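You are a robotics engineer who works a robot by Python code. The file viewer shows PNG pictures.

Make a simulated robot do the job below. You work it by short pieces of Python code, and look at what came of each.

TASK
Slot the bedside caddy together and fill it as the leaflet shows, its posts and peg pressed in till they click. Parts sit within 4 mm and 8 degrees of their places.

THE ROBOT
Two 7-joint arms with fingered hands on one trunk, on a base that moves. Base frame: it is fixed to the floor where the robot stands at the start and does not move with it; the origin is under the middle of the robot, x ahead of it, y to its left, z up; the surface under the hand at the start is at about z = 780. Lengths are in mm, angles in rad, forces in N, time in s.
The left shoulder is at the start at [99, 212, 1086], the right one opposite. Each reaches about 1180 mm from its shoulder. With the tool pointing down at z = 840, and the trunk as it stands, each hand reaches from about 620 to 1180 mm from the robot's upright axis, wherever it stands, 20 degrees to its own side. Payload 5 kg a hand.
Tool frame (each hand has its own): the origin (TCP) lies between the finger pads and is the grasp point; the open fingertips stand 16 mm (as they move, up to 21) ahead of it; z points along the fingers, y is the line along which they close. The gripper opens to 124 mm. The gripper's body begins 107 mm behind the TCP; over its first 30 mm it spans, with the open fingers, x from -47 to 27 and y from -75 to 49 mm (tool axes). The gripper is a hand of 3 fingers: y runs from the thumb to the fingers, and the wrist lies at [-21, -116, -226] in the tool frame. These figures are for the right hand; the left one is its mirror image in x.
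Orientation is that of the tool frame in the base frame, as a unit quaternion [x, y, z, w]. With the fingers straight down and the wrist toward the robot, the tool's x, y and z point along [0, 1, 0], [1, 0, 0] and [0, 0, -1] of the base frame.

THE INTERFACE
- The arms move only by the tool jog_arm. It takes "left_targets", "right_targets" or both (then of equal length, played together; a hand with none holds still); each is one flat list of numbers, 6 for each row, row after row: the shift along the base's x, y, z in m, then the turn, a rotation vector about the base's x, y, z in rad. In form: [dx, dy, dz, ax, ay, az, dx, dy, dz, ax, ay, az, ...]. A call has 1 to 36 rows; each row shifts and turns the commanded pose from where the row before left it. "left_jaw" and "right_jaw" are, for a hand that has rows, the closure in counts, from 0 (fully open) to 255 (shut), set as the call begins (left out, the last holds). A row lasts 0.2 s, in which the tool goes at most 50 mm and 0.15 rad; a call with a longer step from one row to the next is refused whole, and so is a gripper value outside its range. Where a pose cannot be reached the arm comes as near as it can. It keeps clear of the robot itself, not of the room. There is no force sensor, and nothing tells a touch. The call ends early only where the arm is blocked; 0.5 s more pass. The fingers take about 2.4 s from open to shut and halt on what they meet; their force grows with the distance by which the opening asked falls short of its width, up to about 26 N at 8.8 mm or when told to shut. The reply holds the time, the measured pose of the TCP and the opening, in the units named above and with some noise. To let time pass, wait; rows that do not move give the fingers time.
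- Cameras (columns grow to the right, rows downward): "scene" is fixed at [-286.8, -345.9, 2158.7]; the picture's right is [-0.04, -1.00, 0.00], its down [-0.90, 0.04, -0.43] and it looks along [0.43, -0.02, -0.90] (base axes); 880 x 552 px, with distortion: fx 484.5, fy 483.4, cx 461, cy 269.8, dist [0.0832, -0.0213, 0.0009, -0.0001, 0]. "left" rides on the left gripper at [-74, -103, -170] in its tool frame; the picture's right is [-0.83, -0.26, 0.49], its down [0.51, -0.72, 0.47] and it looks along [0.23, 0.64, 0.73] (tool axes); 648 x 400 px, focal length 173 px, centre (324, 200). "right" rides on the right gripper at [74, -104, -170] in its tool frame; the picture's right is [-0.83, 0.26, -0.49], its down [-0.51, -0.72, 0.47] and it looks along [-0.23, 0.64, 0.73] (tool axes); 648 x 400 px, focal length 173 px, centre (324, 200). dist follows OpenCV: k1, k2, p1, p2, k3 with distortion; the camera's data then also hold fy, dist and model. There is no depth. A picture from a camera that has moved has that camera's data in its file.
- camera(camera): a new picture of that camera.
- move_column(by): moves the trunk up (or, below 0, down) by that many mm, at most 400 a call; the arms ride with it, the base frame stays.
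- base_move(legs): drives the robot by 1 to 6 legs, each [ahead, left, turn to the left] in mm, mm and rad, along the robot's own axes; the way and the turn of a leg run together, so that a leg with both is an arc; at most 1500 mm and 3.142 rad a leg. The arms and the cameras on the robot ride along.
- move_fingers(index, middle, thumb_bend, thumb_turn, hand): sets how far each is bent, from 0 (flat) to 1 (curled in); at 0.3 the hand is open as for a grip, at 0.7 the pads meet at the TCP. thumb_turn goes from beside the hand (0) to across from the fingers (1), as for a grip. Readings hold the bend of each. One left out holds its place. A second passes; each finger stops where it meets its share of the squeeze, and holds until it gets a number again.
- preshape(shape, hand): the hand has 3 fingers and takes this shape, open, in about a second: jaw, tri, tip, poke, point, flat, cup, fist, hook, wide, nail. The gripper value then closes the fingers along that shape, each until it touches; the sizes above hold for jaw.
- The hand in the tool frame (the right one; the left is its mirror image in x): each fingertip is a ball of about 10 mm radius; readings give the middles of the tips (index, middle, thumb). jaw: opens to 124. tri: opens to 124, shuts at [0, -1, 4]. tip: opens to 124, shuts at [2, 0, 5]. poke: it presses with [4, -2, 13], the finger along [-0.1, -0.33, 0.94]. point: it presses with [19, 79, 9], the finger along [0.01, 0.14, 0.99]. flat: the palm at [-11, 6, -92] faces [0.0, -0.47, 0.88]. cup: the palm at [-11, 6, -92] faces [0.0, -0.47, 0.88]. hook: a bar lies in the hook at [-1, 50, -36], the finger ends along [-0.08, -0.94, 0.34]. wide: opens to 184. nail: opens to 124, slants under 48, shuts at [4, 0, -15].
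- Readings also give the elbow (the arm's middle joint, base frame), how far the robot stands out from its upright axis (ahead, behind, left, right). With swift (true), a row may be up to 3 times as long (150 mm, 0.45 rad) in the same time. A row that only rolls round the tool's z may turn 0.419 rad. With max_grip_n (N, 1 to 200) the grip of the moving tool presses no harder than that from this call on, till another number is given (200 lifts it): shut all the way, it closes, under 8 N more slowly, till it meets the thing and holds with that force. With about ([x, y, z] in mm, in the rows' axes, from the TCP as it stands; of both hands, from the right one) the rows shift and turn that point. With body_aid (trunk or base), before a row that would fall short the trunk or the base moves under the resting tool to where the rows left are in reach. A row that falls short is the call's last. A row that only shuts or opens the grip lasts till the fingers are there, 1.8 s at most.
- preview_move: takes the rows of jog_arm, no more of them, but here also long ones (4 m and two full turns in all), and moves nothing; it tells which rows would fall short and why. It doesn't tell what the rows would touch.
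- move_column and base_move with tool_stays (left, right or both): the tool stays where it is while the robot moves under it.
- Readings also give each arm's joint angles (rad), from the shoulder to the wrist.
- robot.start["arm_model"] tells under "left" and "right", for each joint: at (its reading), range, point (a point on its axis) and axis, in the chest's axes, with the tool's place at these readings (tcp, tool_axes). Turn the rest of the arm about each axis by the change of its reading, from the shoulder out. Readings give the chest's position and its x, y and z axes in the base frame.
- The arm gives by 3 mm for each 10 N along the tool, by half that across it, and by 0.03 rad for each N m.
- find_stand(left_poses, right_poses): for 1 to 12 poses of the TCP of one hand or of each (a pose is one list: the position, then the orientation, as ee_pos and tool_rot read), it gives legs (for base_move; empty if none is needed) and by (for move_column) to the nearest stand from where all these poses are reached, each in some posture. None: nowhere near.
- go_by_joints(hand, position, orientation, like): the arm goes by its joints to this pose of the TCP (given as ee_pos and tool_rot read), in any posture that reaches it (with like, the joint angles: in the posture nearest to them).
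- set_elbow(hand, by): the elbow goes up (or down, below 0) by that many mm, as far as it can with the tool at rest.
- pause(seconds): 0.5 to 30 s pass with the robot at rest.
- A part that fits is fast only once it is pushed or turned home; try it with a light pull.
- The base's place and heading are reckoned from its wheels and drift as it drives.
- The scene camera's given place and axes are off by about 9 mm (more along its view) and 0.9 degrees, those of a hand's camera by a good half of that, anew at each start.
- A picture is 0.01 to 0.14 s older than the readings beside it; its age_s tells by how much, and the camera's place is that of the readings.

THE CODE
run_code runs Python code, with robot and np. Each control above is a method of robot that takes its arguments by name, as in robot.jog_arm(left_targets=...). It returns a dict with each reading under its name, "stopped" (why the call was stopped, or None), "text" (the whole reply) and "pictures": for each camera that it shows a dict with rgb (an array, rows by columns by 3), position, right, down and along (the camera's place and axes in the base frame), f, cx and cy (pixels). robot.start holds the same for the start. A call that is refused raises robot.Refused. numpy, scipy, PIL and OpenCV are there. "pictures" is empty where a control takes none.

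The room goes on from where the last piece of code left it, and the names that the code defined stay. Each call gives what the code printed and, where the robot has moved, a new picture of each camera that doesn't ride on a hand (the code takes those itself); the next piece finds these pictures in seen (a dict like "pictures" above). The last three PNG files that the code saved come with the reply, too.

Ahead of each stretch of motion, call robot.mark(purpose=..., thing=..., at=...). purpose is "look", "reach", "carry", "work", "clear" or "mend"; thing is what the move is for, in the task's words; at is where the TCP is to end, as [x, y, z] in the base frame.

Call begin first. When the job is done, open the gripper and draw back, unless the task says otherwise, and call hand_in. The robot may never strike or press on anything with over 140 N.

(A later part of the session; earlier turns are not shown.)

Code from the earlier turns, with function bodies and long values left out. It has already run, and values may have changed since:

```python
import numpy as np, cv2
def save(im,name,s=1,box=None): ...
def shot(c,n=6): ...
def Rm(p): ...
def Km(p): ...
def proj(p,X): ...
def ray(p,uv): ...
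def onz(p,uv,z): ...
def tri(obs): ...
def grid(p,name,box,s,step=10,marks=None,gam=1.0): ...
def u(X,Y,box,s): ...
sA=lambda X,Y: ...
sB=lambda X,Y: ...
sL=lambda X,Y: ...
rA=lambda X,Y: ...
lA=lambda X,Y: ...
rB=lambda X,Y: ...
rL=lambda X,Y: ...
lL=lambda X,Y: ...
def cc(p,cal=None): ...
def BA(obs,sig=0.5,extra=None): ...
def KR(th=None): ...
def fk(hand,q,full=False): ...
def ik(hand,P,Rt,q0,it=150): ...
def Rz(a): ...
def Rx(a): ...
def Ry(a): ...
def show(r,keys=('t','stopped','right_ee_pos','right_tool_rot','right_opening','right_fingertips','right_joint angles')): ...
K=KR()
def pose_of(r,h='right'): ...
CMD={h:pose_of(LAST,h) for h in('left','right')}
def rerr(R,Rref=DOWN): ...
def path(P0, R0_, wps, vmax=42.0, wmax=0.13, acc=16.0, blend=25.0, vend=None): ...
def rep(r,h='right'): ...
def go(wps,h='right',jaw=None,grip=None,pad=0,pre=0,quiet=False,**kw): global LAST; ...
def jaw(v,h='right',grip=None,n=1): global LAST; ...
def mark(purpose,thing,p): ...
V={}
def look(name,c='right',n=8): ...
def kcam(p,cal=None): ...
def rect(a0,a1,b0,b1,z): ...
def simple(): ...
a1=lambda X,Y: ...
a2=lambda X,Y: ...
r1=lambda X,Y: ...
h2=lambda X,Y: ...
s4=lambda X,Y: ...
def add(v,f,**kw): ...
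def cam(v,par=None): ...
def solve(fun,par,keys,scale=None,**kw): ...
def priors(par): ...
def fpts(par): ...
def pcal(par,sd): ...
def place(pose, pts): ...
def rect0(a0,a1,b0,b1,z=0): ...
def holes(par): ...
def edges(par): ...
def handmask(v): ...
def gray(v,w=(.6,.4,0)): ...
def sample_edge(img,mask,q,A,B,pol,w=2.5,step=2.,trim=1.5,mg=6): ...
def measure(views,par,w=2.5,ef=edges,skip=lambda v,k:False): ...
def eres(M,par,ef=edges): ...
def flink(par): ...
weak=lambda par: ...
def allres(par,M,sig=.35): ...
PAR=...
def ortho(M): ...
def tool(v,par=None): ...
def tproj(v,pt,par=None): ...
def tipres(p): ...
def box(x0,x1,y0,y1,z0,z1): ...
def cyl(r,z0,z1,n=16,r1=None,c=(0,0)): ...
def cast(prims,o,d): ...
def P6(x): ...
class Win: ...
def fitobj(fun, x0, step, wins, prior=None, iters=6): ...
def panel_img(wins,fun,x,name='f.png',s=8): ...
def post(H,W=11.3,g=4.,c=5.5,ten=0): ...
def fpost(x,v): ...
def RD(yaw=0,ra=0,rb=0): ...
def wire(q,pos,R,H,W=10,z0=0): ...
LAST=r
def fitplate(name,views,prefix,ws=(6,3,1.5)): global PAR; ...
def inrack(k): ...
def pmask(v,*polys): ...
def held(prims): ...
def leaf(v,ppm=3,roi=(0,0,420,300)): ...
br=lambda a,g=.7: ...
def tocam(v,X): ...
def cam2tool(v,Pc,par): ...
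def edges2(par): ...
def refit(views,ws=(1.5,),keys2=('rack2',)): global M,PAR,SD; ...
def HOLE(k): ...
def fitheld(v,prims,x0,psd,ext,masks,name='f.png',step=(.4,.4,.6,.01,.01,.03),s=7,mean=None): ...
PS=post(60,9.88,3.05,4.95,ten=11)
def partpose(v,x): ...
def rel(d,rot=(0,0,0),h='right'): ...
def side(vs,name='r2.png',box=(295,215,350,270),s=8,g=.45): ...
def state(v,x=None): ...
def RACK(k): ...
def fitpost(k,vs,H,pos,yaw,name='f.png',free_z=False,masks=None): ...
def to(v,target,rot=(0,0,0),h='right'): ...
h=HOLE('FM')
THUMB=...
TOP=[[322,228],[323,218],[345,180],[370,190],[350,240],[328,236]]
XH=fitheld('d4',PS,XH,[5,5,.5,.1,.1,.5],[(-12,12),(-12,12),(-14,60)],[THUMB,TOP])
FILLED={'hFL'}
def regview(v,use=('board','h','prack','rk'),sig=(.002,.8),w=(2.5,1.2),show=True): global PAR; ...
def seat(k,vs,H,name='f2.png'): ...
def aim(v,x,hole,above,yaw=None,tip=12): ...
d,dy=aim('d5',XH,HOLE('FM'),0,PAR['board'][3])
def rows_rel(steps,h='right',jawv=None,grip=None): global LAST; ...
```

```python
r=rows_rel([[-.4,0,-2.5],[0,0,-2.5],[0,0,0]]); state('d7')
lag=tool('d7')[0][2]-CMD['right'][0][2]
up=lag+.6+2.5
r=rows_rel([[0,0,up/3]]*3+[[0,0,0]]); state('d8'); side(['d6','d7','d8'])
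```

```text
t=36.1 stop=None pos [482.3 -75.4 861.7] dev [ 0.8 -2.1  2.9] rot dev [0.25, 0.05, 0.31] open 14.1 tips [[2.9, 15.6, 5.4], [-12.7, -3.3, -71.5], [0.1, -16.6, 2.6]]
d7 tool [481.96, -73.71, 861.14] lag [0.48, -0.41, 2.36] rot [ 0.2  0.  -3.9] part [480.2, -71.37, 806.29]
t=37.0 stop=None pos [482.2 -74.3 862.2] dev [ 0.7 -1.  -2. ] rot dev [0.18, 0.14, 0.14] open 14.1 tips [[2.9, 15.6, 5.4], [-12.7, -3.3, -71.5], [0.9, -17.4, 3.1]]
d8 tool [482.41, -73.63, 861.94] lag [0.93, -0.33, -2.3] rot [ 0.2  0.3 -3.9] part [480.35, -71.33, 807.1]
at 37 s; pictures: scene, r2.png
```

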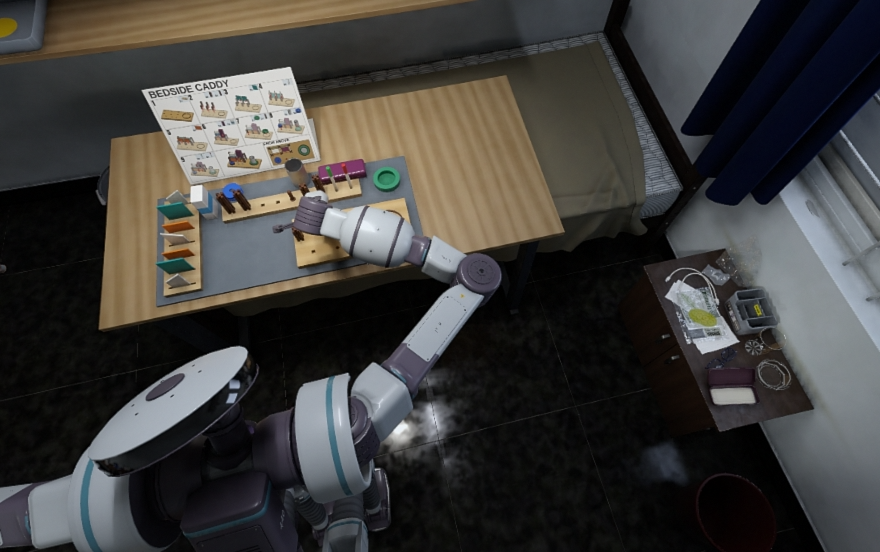

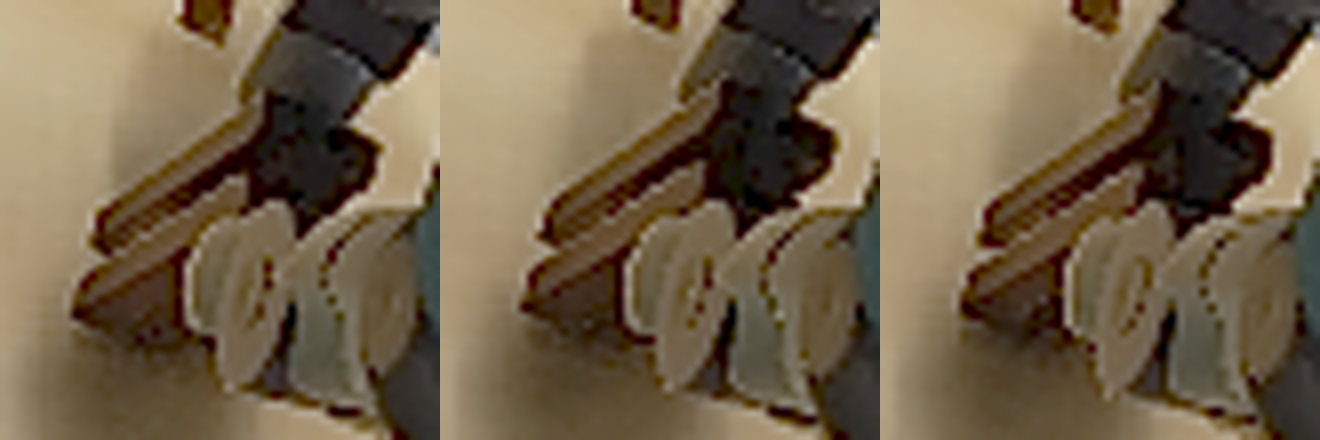

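```python
FILLED.add('hFM')
def onx(v,uv,x0=0):
    q=cam(v); P_,Rt=tool(v); o=Rt.T@(q['position']-P_); d=Rt.T@ray(q,uv); return o+d*(x0-o[0])/d[0]
for n,uv in [('tip',a2(833,330)),('j1',a2(885,265)),('j2',a2(965,175)),('kn',a2(1060,90))]: print(n,onx('a2',uv,1),onx('a2',uv,4))
for n,uv in [('thumb j1',a2(770,595)),('thumb j2',a2(870,570))]: print(n,onx('a2',uv,8),onx('a2',uv,12))
ZM=PAR['mat'][2]
def fcup(x,v): return [cyl(x[3],0,x[5],24,x[4])],x[:3].copy(),np.eye(3)
x=np.array([702.5,-14,ZM,22,24,97.]); wins=[Win(v,*fcup(x,v),ext=[(-27,27),(-27,27),(0,100)],mask=handmask(v),ss=3) for v in('R0','c1','d4')]
x,sd=fitobj(fcup,x,[.4,.4,0,.4,.4,.6],wins,iters=10); print(x,sd); CUP=x; panel_img(wins,fcup,x,'f.png',5); print(RACK('p5'))
```

```text
tip [ 1.  33.7  4.1] [ 4.  28.5 -2.5]
j1 [  1.   44.4 -16.4] [  4.   38.8 -22.2]
j2 [  1.   55.1 -45.8] [  4.   49.1 -50.5]
kn [  1.   57.7 -76.5] [  4.   51.6 -80. ]
thumb j1 [  8.  -44.1 -15.1] [ 12.  -47.3 -23.7]
thumb j2 [  8.  -46.1 -49. ] [ 12.  -49.2 -55.7]
[706.4 -13.5 790.5  26.2  25.2  92.4] [0.1 0.1 0.  0.2 0.1 0.2]
[633.  -27.3 808.9]
at 37 s; pictures: f.png
```

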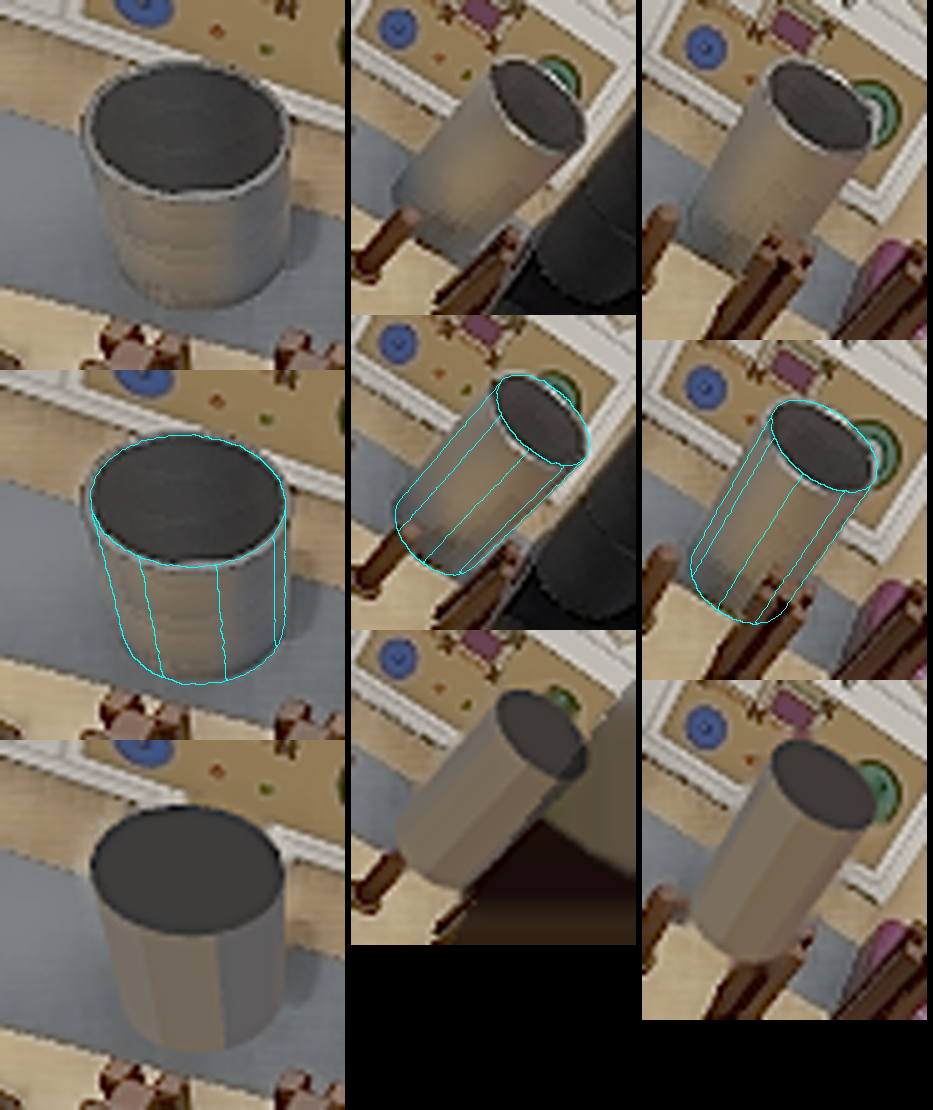

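```python
def release(thing,dz,jv=182):
    mark('clear',thing,CMD['right'][0]+[0,0,40]); rows_rel([[0,0,dz],[0,0,0],[0,0,0]],jawv=jv)
release('short post',-2.3)
p=RACK('p6'); g=p+[2.2,-1.8,84.5]; print(p); mark('reach','tall post',g)
r=go([rel([0,0,45]),([600,g[1],930],RD(-1.5)),[g[0],g[1],930],g],blend=22,vend=8,pad=1); state('e1')
x=fitpost('p6',['e1'],90,p,PAR['rack2'][3]); print(g-tool('e1')[0])
save(V['e1'],'r.png',2)
```

```text
t=38.1 stop=None pos [482.  -72.8 860.9] dev [ 0.5  0.5 -1. ] rot dev [0.18, 0.14, 0.31] open 31.5 tips [[2.5, 24.2, 5.6], [-11.6, -2.7, -70.0], [0.1, -25.9, 2.8]]
[633.1 -74.1 808.9]
t=40.5 stop=None pos [634.6 -77.1 895. ] dev [-0.7 -1.1  1.6] rot dev [0.04, 0.32, -0.18] open 39.2 tips [[1.5, 27.6, 4.4], [-12.0, -4.3, -56.9], [0.7, -26.9, 3.1]]
e1 view corr [0.02, 0.05, 0.06] [-0.05, 1.44, 0.45] n 318 res 0.15
e1 tool [634.73, -75.9, 893.89] lag [-0.55, 0.01, 0.47] rot [ 0.1  0.4 -1.6] part [632.52, -73.77, 839.05]
p6 foot [632.72, -74.4, 808.92] rot [ 0.   0.4 -1. ] top [633.32, -74.46, 898.92] sd [0.19, 0.14, 0.0]
[ 0.5 -0.  -0.5]
at 41 s; pictures: scene, f.png, r.png
```

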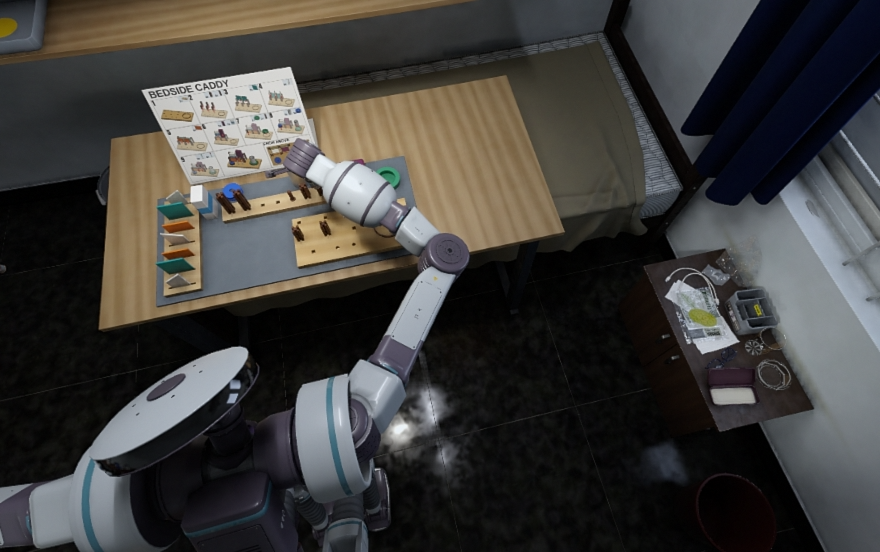

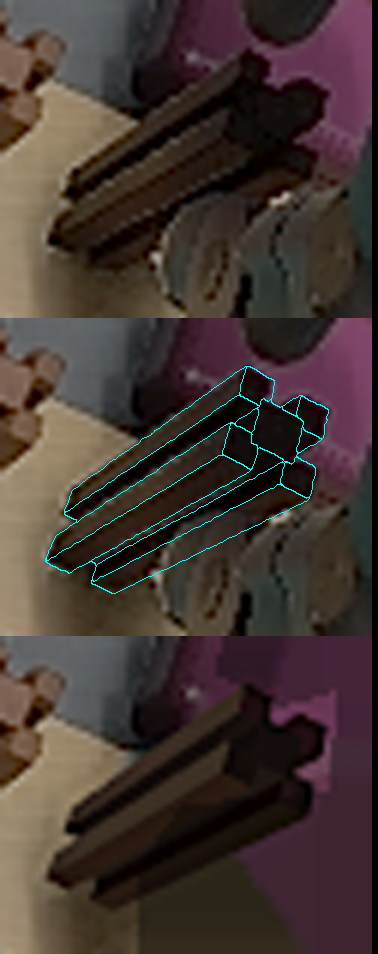

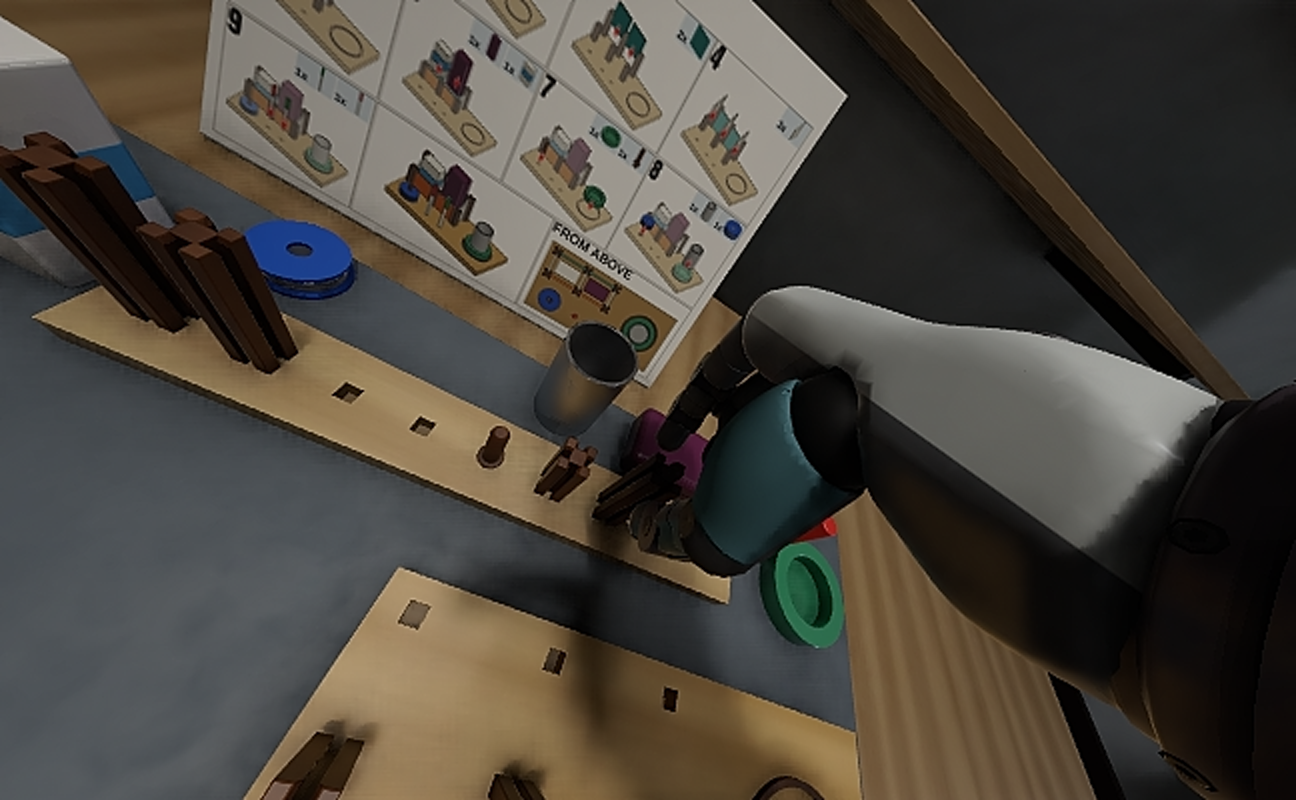

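```python
r=rows_rel([[.4,0,0]]+[[0,0,0]]*5,jawv=255,grip=7)
XH=np.array([2,-2,85.,0,0,0.]); h=HOLE('BR'); mark('carry','tall post',h+[2,-2,85])
def liftout(wps,n=3,dz=6,**kw):
    # slow first rows out of the rack, then on without a stop
    global LAST
    rows=[]
    for i in range(n): d=dz*(.6 if i==0 else 1+.25*(i-1)); rows+=[0,0,d/1000,0,0,0]; CMD['right']=rel([0,0,d])
    R=CMD['right'][1]; W=[]
    for w in wps:
        if isinstance(w,tuple): R=w[1]; w=w[0]
        W.append((np.array(w,float),R))
    rows+=path(*CMD['right'],W,**kw)+[0.]*6
    r=robot.jog_arm(right_targets=[float(v) for v in rows]); CMD['right']=W[-1]; LAST=r; rep(r); return r
c=CMD['right'][0]
r=liftout([[c[0],c[1],945],[585,-100,947],([h[0]+2,h[1]-2,945],RD(-3))],blend=20)
look('e2',n=12); regview('e2')
PT=post(90,9.88,3.05,4.95,ten=11)
XH=fitheld('e2',PT,[2,-2,85,0,0,-.05],[5,5,.5,.1,.1,.5],[(-12,12),(-12,12),(-14,90)],[THUMB,TOP]); print(h)
seat('FM',['e2'],59.8)
grid(V['e2'],'r2.png',(150,120,520,400),4,20,gam=.7)
```

```text
t=43.2 stop=None pos [634.6 -78.3 893.1] dev [-1.  -2.4 -0.3] rot dev [0.04, 0.32, -0.18] open 18.6 tips [[1.2, 20.5, 5.5], [-12.0, -4.0, -69.6], [-0.2, -16.0, 2.6]]
t=45.6 stop=None pos [ 538.  -155.4  945.1] dev [0.2 0.1 0.1] rot dev [0.14, -0.18, 0.17] open 18.7 tips [[1.2, 20.5, 5.5], [-11.6, -3.4, -71.0], [-0.2, -16.0, 2.6]]
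e2 view corr [0.06, 0.06, -0.03] [0.42, 1.65, -0.43] n 368 res 0.13
e2 [1.7, 0.44, 84.86] [ 0.3 -0.6 -1.4] sd [0.2 0.2 0.4] [0.2 0.2 0.6] world [ 538.8 -151.5  859.4] tilt [-0.4  0.3 -1.4] at tips [2.6 0.9 3.5] rms 5.0
[ 535.8 -153.5  813.5]
FM foot - hole [-0.03, 0.04, -0.41] rot [0.2 0.5 1. ] sd [0.1, 0.09, 0.5]
at 46 s; pictures: scene, f.png, f2.png, r2.png
```

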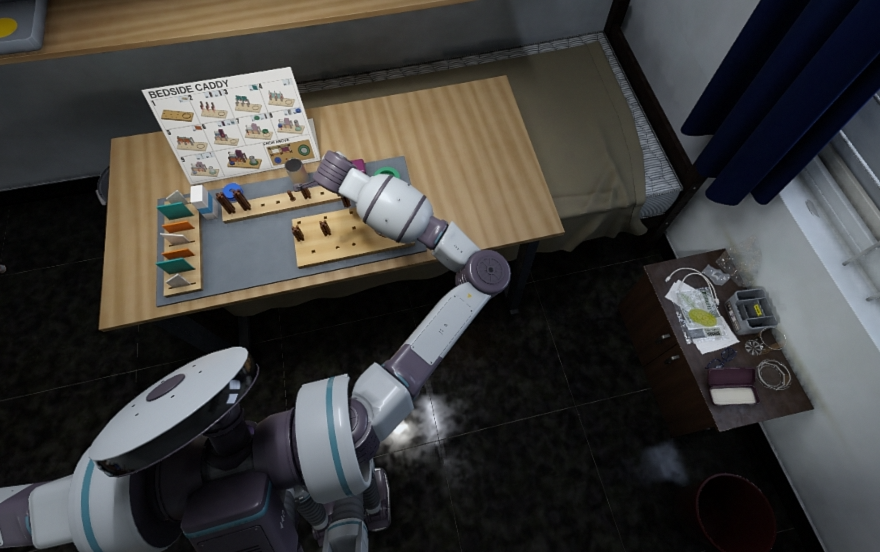

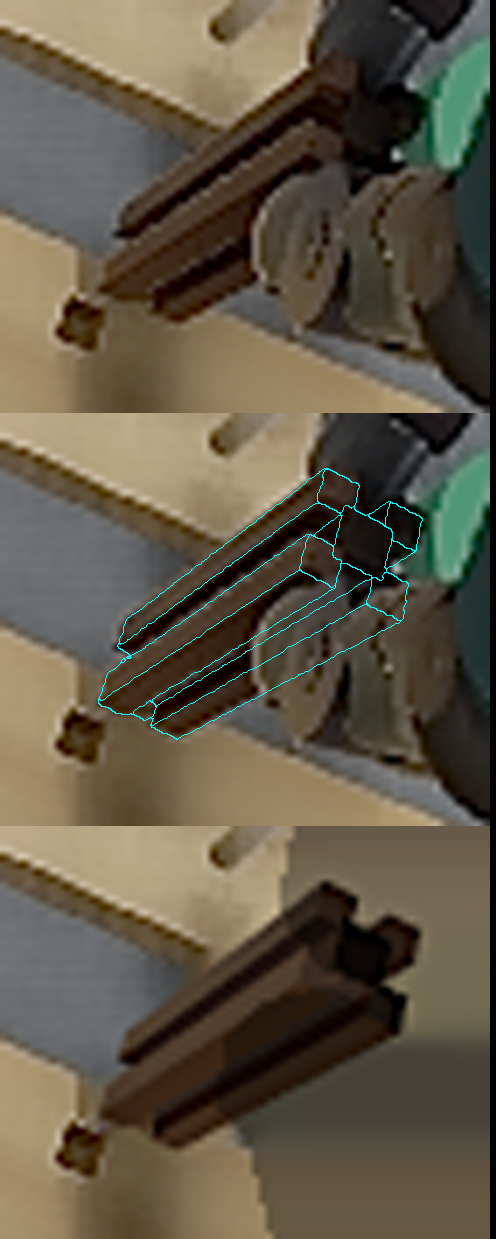

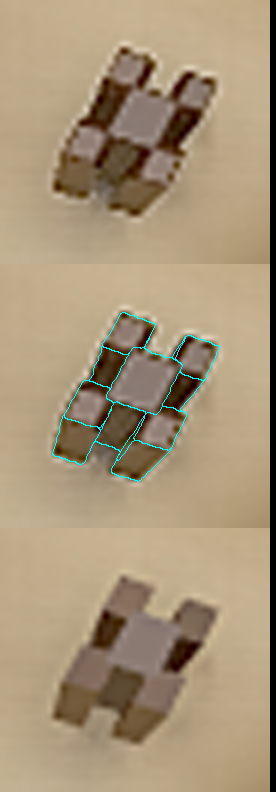

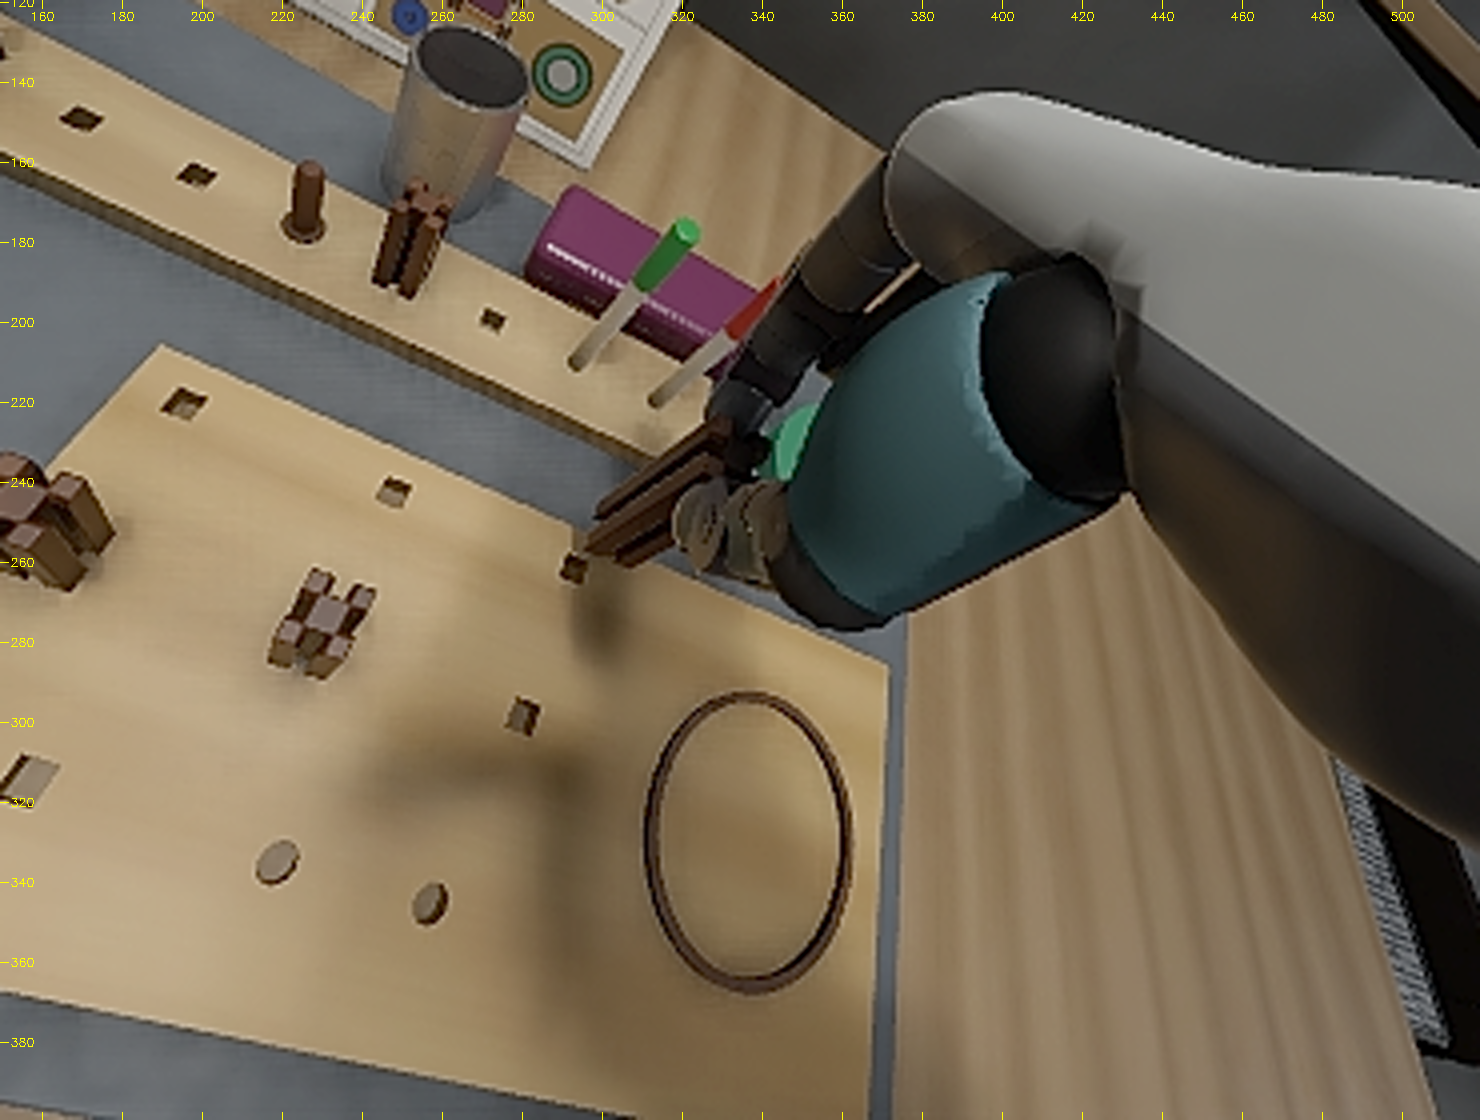

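```python
regview('e2',use=('board','h')); fitplate('rack2',['e2'],'rk',ws=(3,1.5)); regview('e2')
def state(v,x=None,use=('board','h')):
    look(v,n=10); regview(v,use=use,show=False); P_,Rt=tool(v); print(v,'tool',P_.round(2).tolist(),'lag',(P_-CMD['right'][0]).round(2).tolist(),'rot',rerr(Rt),'part' ,partpose(v,XH if x is None else x)[0].round(2).tolist())
regview('e2',use=('board','h'))
d,dy=aim('e2',XH,HOLE('BR'),4,PAR['board'][3])
r=go([rel(d,(0,0,dy))],vmax=20,acc=10,vend=5,pad=1); state('e3'); d,dy=aim('e3',XH,HOLE('BR'),0,PAR['board'][3]); side(['e2','e3'],box=(288,215,350,270))
```

```text
e2 view corr [0.06, 0.01, -0.09] [0.2, 1.66, -0.36] n 238 res 0.11
rack2 [633.329, 19.758, 808.919, 0.002] {'e2': np.float64(0.11)}
e2 view corr [0.07, 0.0, -0.08] [0.14, 1.57, -0.36] n 369 res 0.11
e2 view corr [0.06, 0.01, -0.09] [0.2, 1.66, -0.36] n 238 res 0.11
aim [-2.88, -1.79, -30.1] turn 0.7 tilt [-0.4  0.2]
t=46.7 stop=None pos [ 535.  -159.4  915. ] dev [ 0.  -2.1  0.1] rot dev [0.09, 0.07, -0.01] open 18.7 tips [[1.2, 20.5, 5.5], [-11.6, -3.4, -71.0], [-0.2, -16.0, 2.6]]
e3 tool [535.69, -157.44, 914.47] lag [0.76, -0.16, -0.43] rot [ 0.1  0.1 -2.4] part [536.12, -155.62, 829.61]
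aim [-0.23, 2.24, -4.14] turn 0.2 tilt [-0.5  0.4]
at 47 s; pictures: scene, r2.png
```

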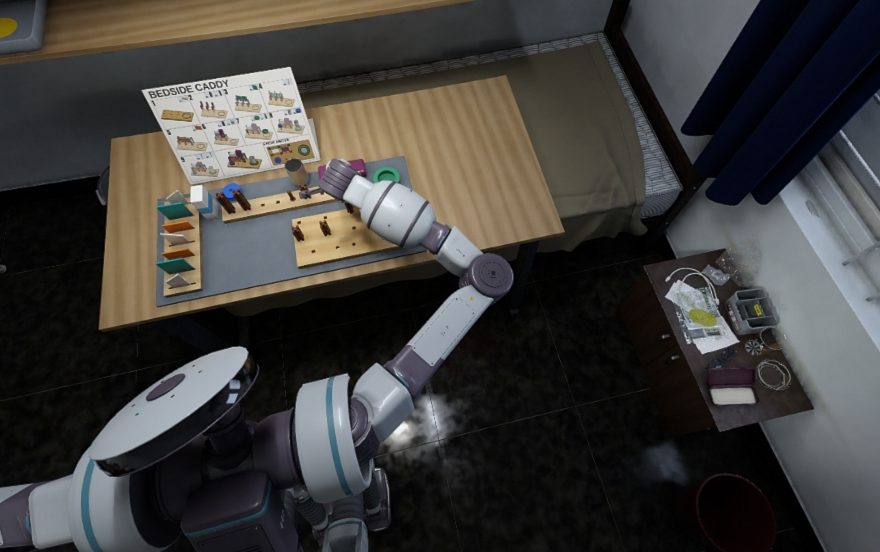

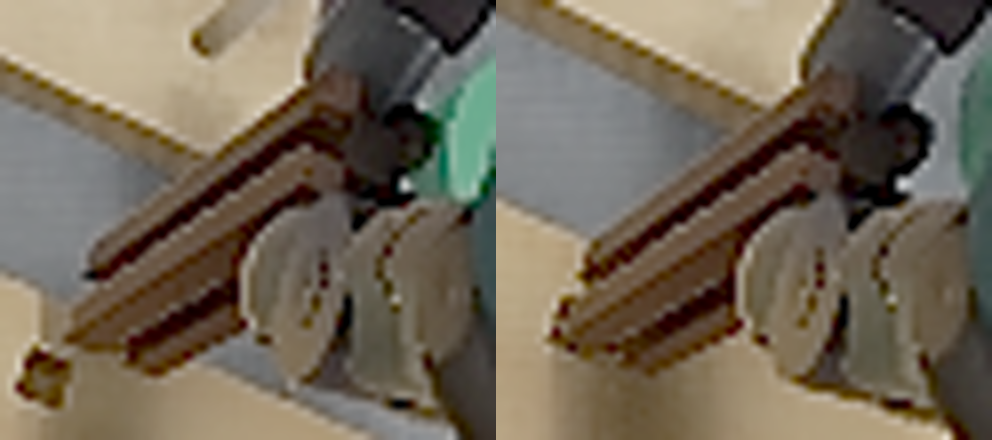

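```python
LAG0=np.array([.45,-.2,-.6])
def corr(v,d,k=1.): return d+k*(tool(v)[0]-CMD['right'][0]-LAG0)
def insert(v,d,dy,tag,tip=12,extra=8.):
    e=corr(v,d,.7); n=int(np.ceil((tip-3+extra)/3.4))
    rows_rel([[e[0],e[1],0,0,0,dy],[0,0,(d[2]+1)/2],[0,0,(d[2]+1)/2],[0,0,-2],[0,0,-2]]+[[0,0,-(tip-3+extra)/n]]*n+[[0,0,0]]); state(tag+'p')
def pull(tag):
    lag=tool(tag+'p')[0][2]-CMD['right'][0][2]; up=lag+.6+2.5
    rows_rel([[0,0,up/3]]*3+[[0,0,0]]); state(tag+'q')
mark('work','tall post',HOLE('BR')+[0,-2,84])
insert('e3',d,dy,'e4'); side(['e3','e4p'],box=(288,215,350,270))
```

```text
t=49.4 stop=None pos [ 534.6 -156.9  890.6] dev [-0.3 -1.9 -0.2] rot dev [0.16, -0.02, -0.29] open 19.4 tips [[2.2, 18.2, 3.3], [-12.5, -2.8, -70.6], [0.6, -12.8, 1.9]]
e4p tool [535.09, -154.91, 890.68] lag [0.18, 0.11, -0.08] rot [ 0.1  0.  -2.5] part [535.6, -153.1, 805.82]
at 49 s; pictures: scene, r2.png
```

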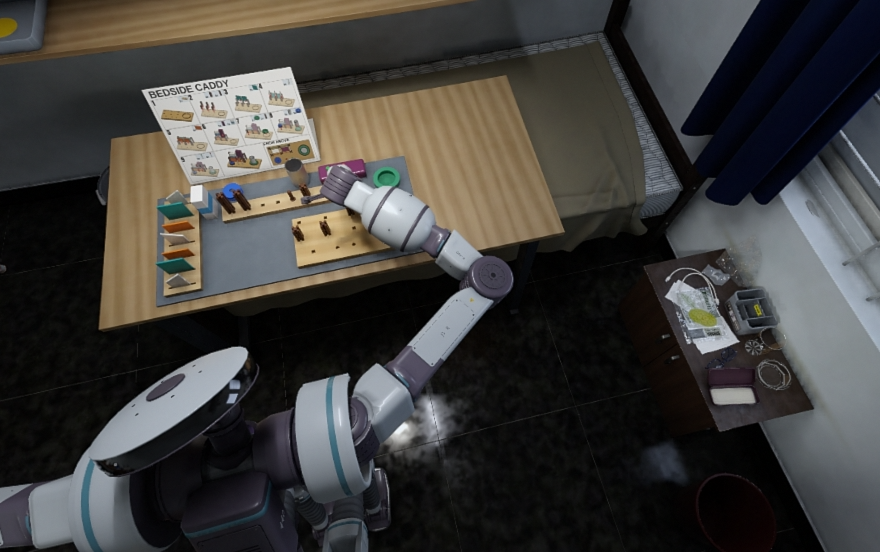

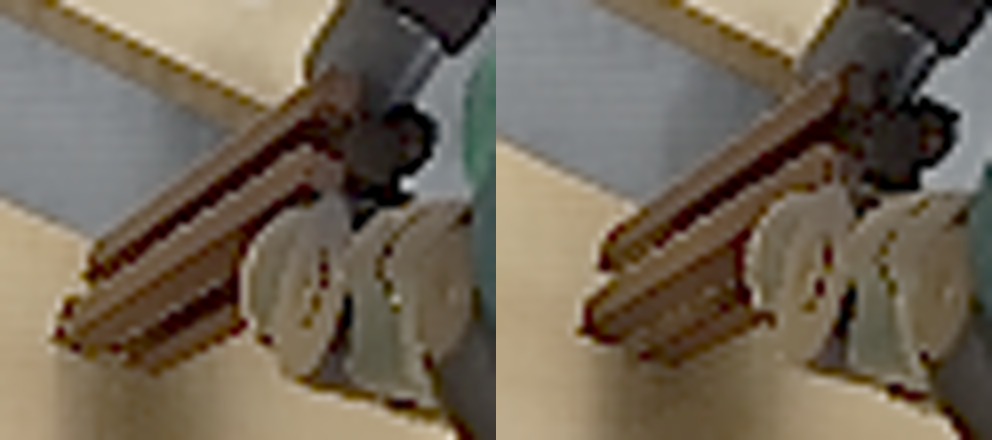

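```python
THUMB2=[[315,243],[320,236],[329,234],[334,238],[344,236],[350,215],[360,200],[380,200],[380,290],[324,270],[321,256],[316,254]]
TOP2=[[322,226],[323,215],[345,180],[370,190],[350,240],[328,233]]
def seat2(k,v,H,masks,name='f.png'):
    f=lambda x,v:(post(H,9.88,3.05,4.95),)+P6(x)
    x=np.r_[HOLE(k),0,0,PAR['board'][3]]; wins=[Win(v,*f(x,v),ext=[(-12,12),(-12,12),(0,H)],mask=pmask(v,*masks))]
    x,sd=fitobj(f,x,[.4,.4,.5,.008,.008,.03],wins,prior=(x.copy(),np.array([.2,.2,6,.02,.02,.05])),iters=10)
    print(k,'foot - hole',(x[:3]-HOLE(k)).round(2).tolist(),'rot',np.degrees(x[3:6]),'sd',sd[:3].round(2).tolist()); panel_img(wins,f,x,name,7)
seat2('BR','e4p',89.8,[THUMB2,TOP2])
```

```text
BR foot - hole [-0.05, -0.04, -0.97] rot [0.6 0.6 0.7] sd [0.16, 0.13, 0.44]
at 49 s; pictures: f.png
```

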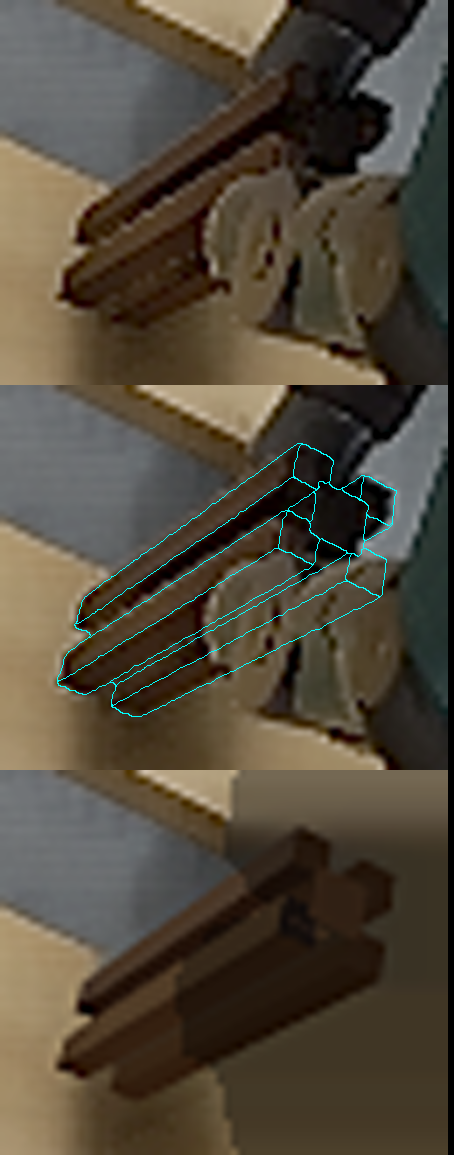

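```python
r=rows_rel([[0,0,0]]*2+[[0,0,-2.5]]*2+[[0,0,0]],jawv=255,grip=12); state('e5p'); side(['e4p','e5p'],box=(288,215,350,270))
```

```text
t=50.5 stop=None pos [ 534.6 -156.9  890.6] dev [-0.3 -1.9  4.8] rot dev [0.12, -0.34, -0.29] open 15.8 tips [[3.1, 18.7, 5.2], [-12.5, -2.8, -70.6], [-0.2, -12.1, 2.5]]
e5p tool [534.9, -155.04, 889.66] lag [-0.01, -0.02, 3.9] rot [ 0.2 -0.2 -2.5] part [535.74, -153.1, 804.81]
at 51 s; pictures: scene, r2.png
```

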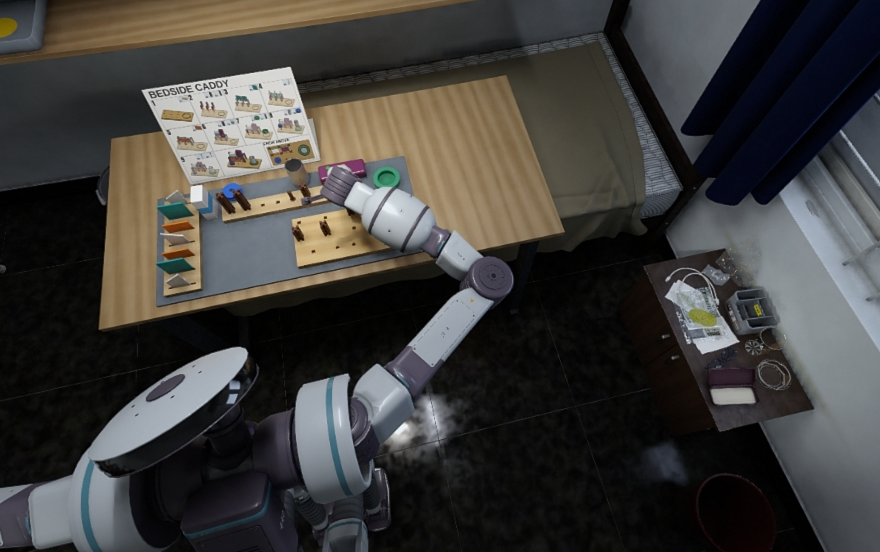

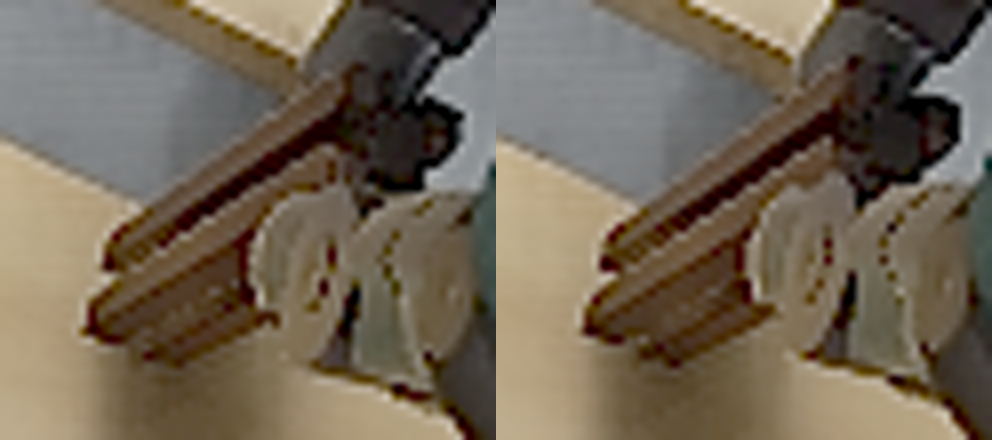

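```python
pull('e5')
def liftcheck(v):
    regview(v,use=('prack','rk','mat1'),show=False); a=tool(v)[0]; regview(v,use=('board','h'),show=False); b=tool(v)[0]; print('board seems raised by',(a-b).round(2).tolist())
liftcheck('e5p'); liftcheck('e5q'); side(['e5p','e5q'],box=(288,215,350,270))
```

```text
t=51.4 stop=None pos [ 534.9 -157.1  890.9] dev [ 0.  -2.1 -1.9] rot dev [0.07, -0.09, -0.29] open 15.4 tips [[3.1, 18.7, 5.2], [-12.5, -2.8, -70.6], [-0.2, -12.1, 2.5]]
e5q tool [535.43, -155.41, 890.36] lag [0.52, -0.39, -2.4] rot [ 0.1  0.1 -2.5] part [535.87, -153.59, 805.5]
board seems raised by [-0.32, -0.69, 0.31]
board seems raised by [0.0, -0.53, -0.13]
at 51 s; pictures: scene, r2.png
```

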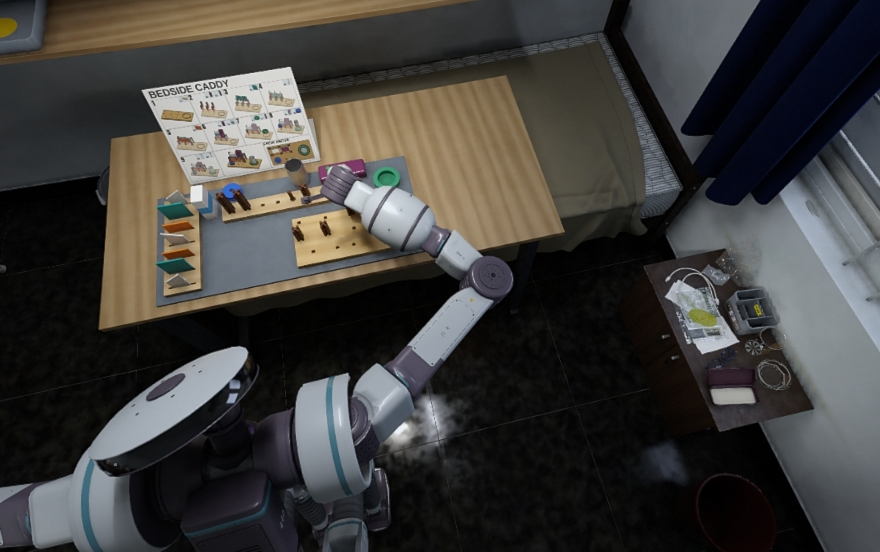

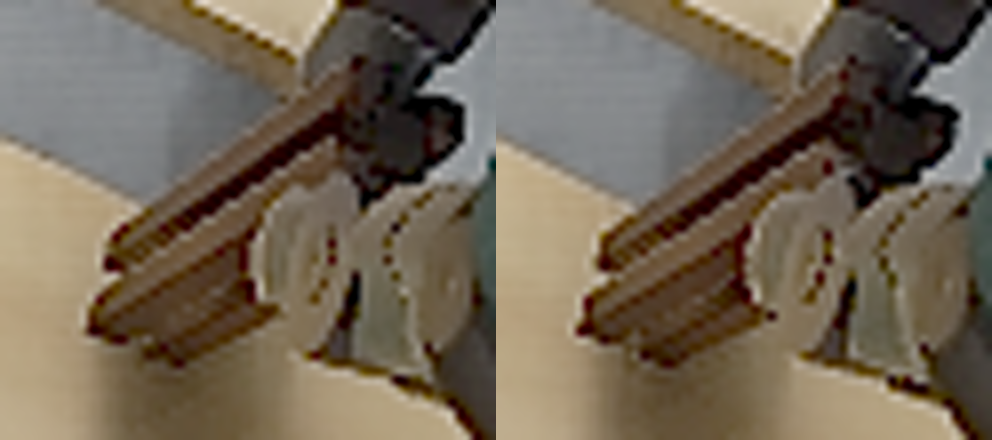

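```python
FILLED.add('hBR'); release('tall post',-2.3)
p=RACK('p5'); g=p+[2,1,54.5]; mark('reach','short post',g)
r=go([rel([0,0,45]),([570,-70,937],RD(45)),([g[0],g[1],915],RD(88.4))],blend=22,pad=2,vend=10); print(r['right_joint angles'])
look('f1'); regview('f1',sig=(.003,2),w=(4,2,1.2)); print(tool('f1')[0],rerr(tool('f1')[1],RD(88.4)))
q=cam('f1'); grid(V['f1'],'r.png',(0,0,648,400),2,20,[proj(q,np.array(e[:2])) for k,e in edges2(PAR).items() if not k.startswith('rack')],gam=.7)
x=fitpost('p5',['f1'],60,p,PAR['rack2'][3]); print(p)
```

```text
t=52.5 stop=None pos [ 533.8 -157.   889.9] dev [-1.1 -2.  -0.6] rot dev [0.07, -0.09, -0.29] open 31.1 tips [[0.7, 27.1, 5.0], [-12.1, -3.2, -67.5], [-0.3, -22.7, 2.8]]
t=56.4 stop=None pos [635.4 -27.6 915.4] dev [ 0.2 -1.2  0.4] rot dev [0.25, 0.2, 0.08] open 37.1 tips [[1.1, 28.0, 5.0], [-13.0, -4.1, -57.1], [0.8, -29.4, 2.7]]
[2.005, 0.499, -1.012, 1.066, 1.747, -1.546, -1.007]
f1 view corr [0.15, 0.03, -0.13] [1.48, 3.71, -0.09] n 369 res 0.11
[636.  -24.3 914. ] [ 0.2 -0.  -0.1]
p5 foot [632.72, -27.97, 808.92] rot [-0.2  0.1  0.1] top [632.79, -27.79, 868.92] sd [0.11, 0.11, 0.0]
[633.3 -27.5 808.9]
at 56 s; pictures: scene, r.png, f.png
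```

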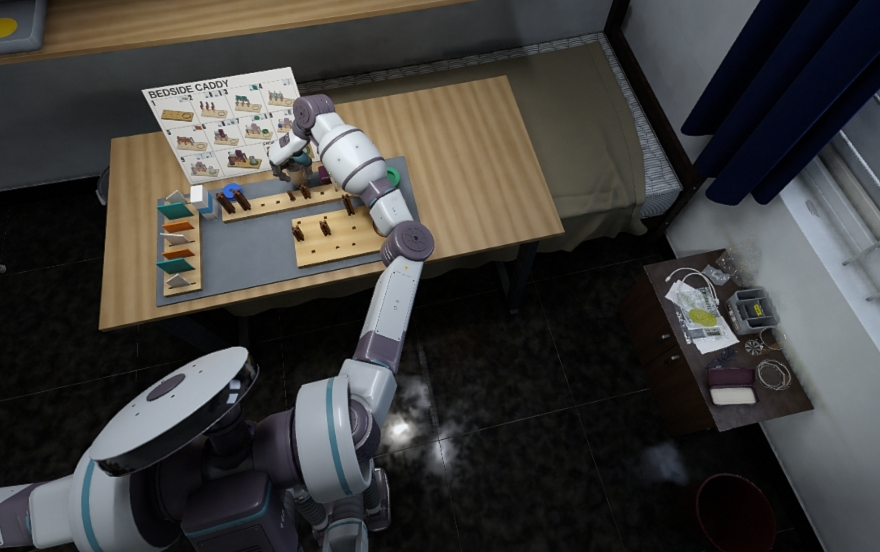

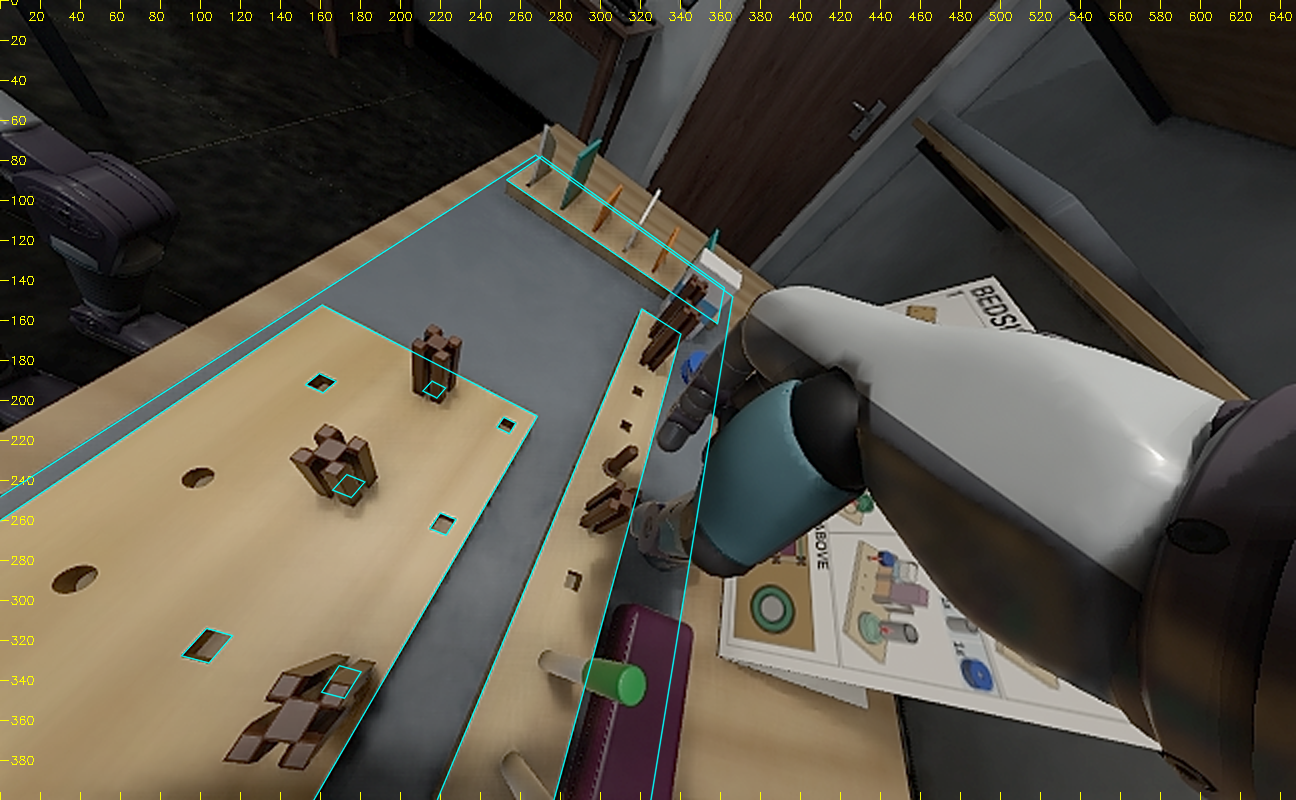

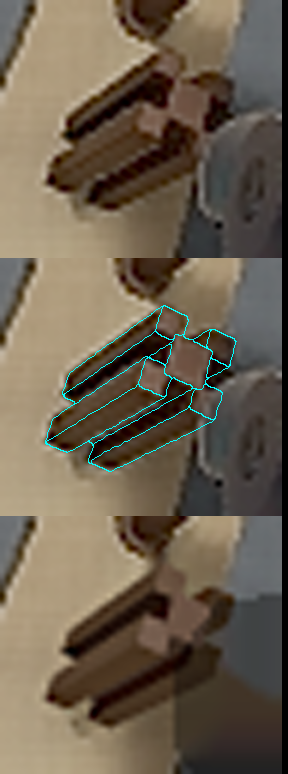

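```python
g=np.array([632.8+2,-27.8+1,863.5])
r=go([g-[.8,1.5,-.6]],vmax=25,acc=10,vend=7,pad=1); state('f2',use=('board','h','rk')); print(g-tool('f2')[0]); save(V['f2'],'r.png',2)
```

```text
t=57.8 stop=None pos [634.1 -29.9 863.7] dev [ 0.1 -1.6 -0.4] rot dev [0.14, 0.21, -0.03] open 37.1 tips [[1.1, 28.0, 5.0], [-13.0, -4.1, -57.1], [0.8, -29.4, 2.7]]
f2 tool [634.49, -26.8, 863.72] lag [0.49, 1.5, -0.38] rot [ 0.2 -0.1 88.2] part [632.78, -26.0, 778.86]
[ 0.3 -0.  -0.2]
at 58 s; pictures: scene, r.png
```

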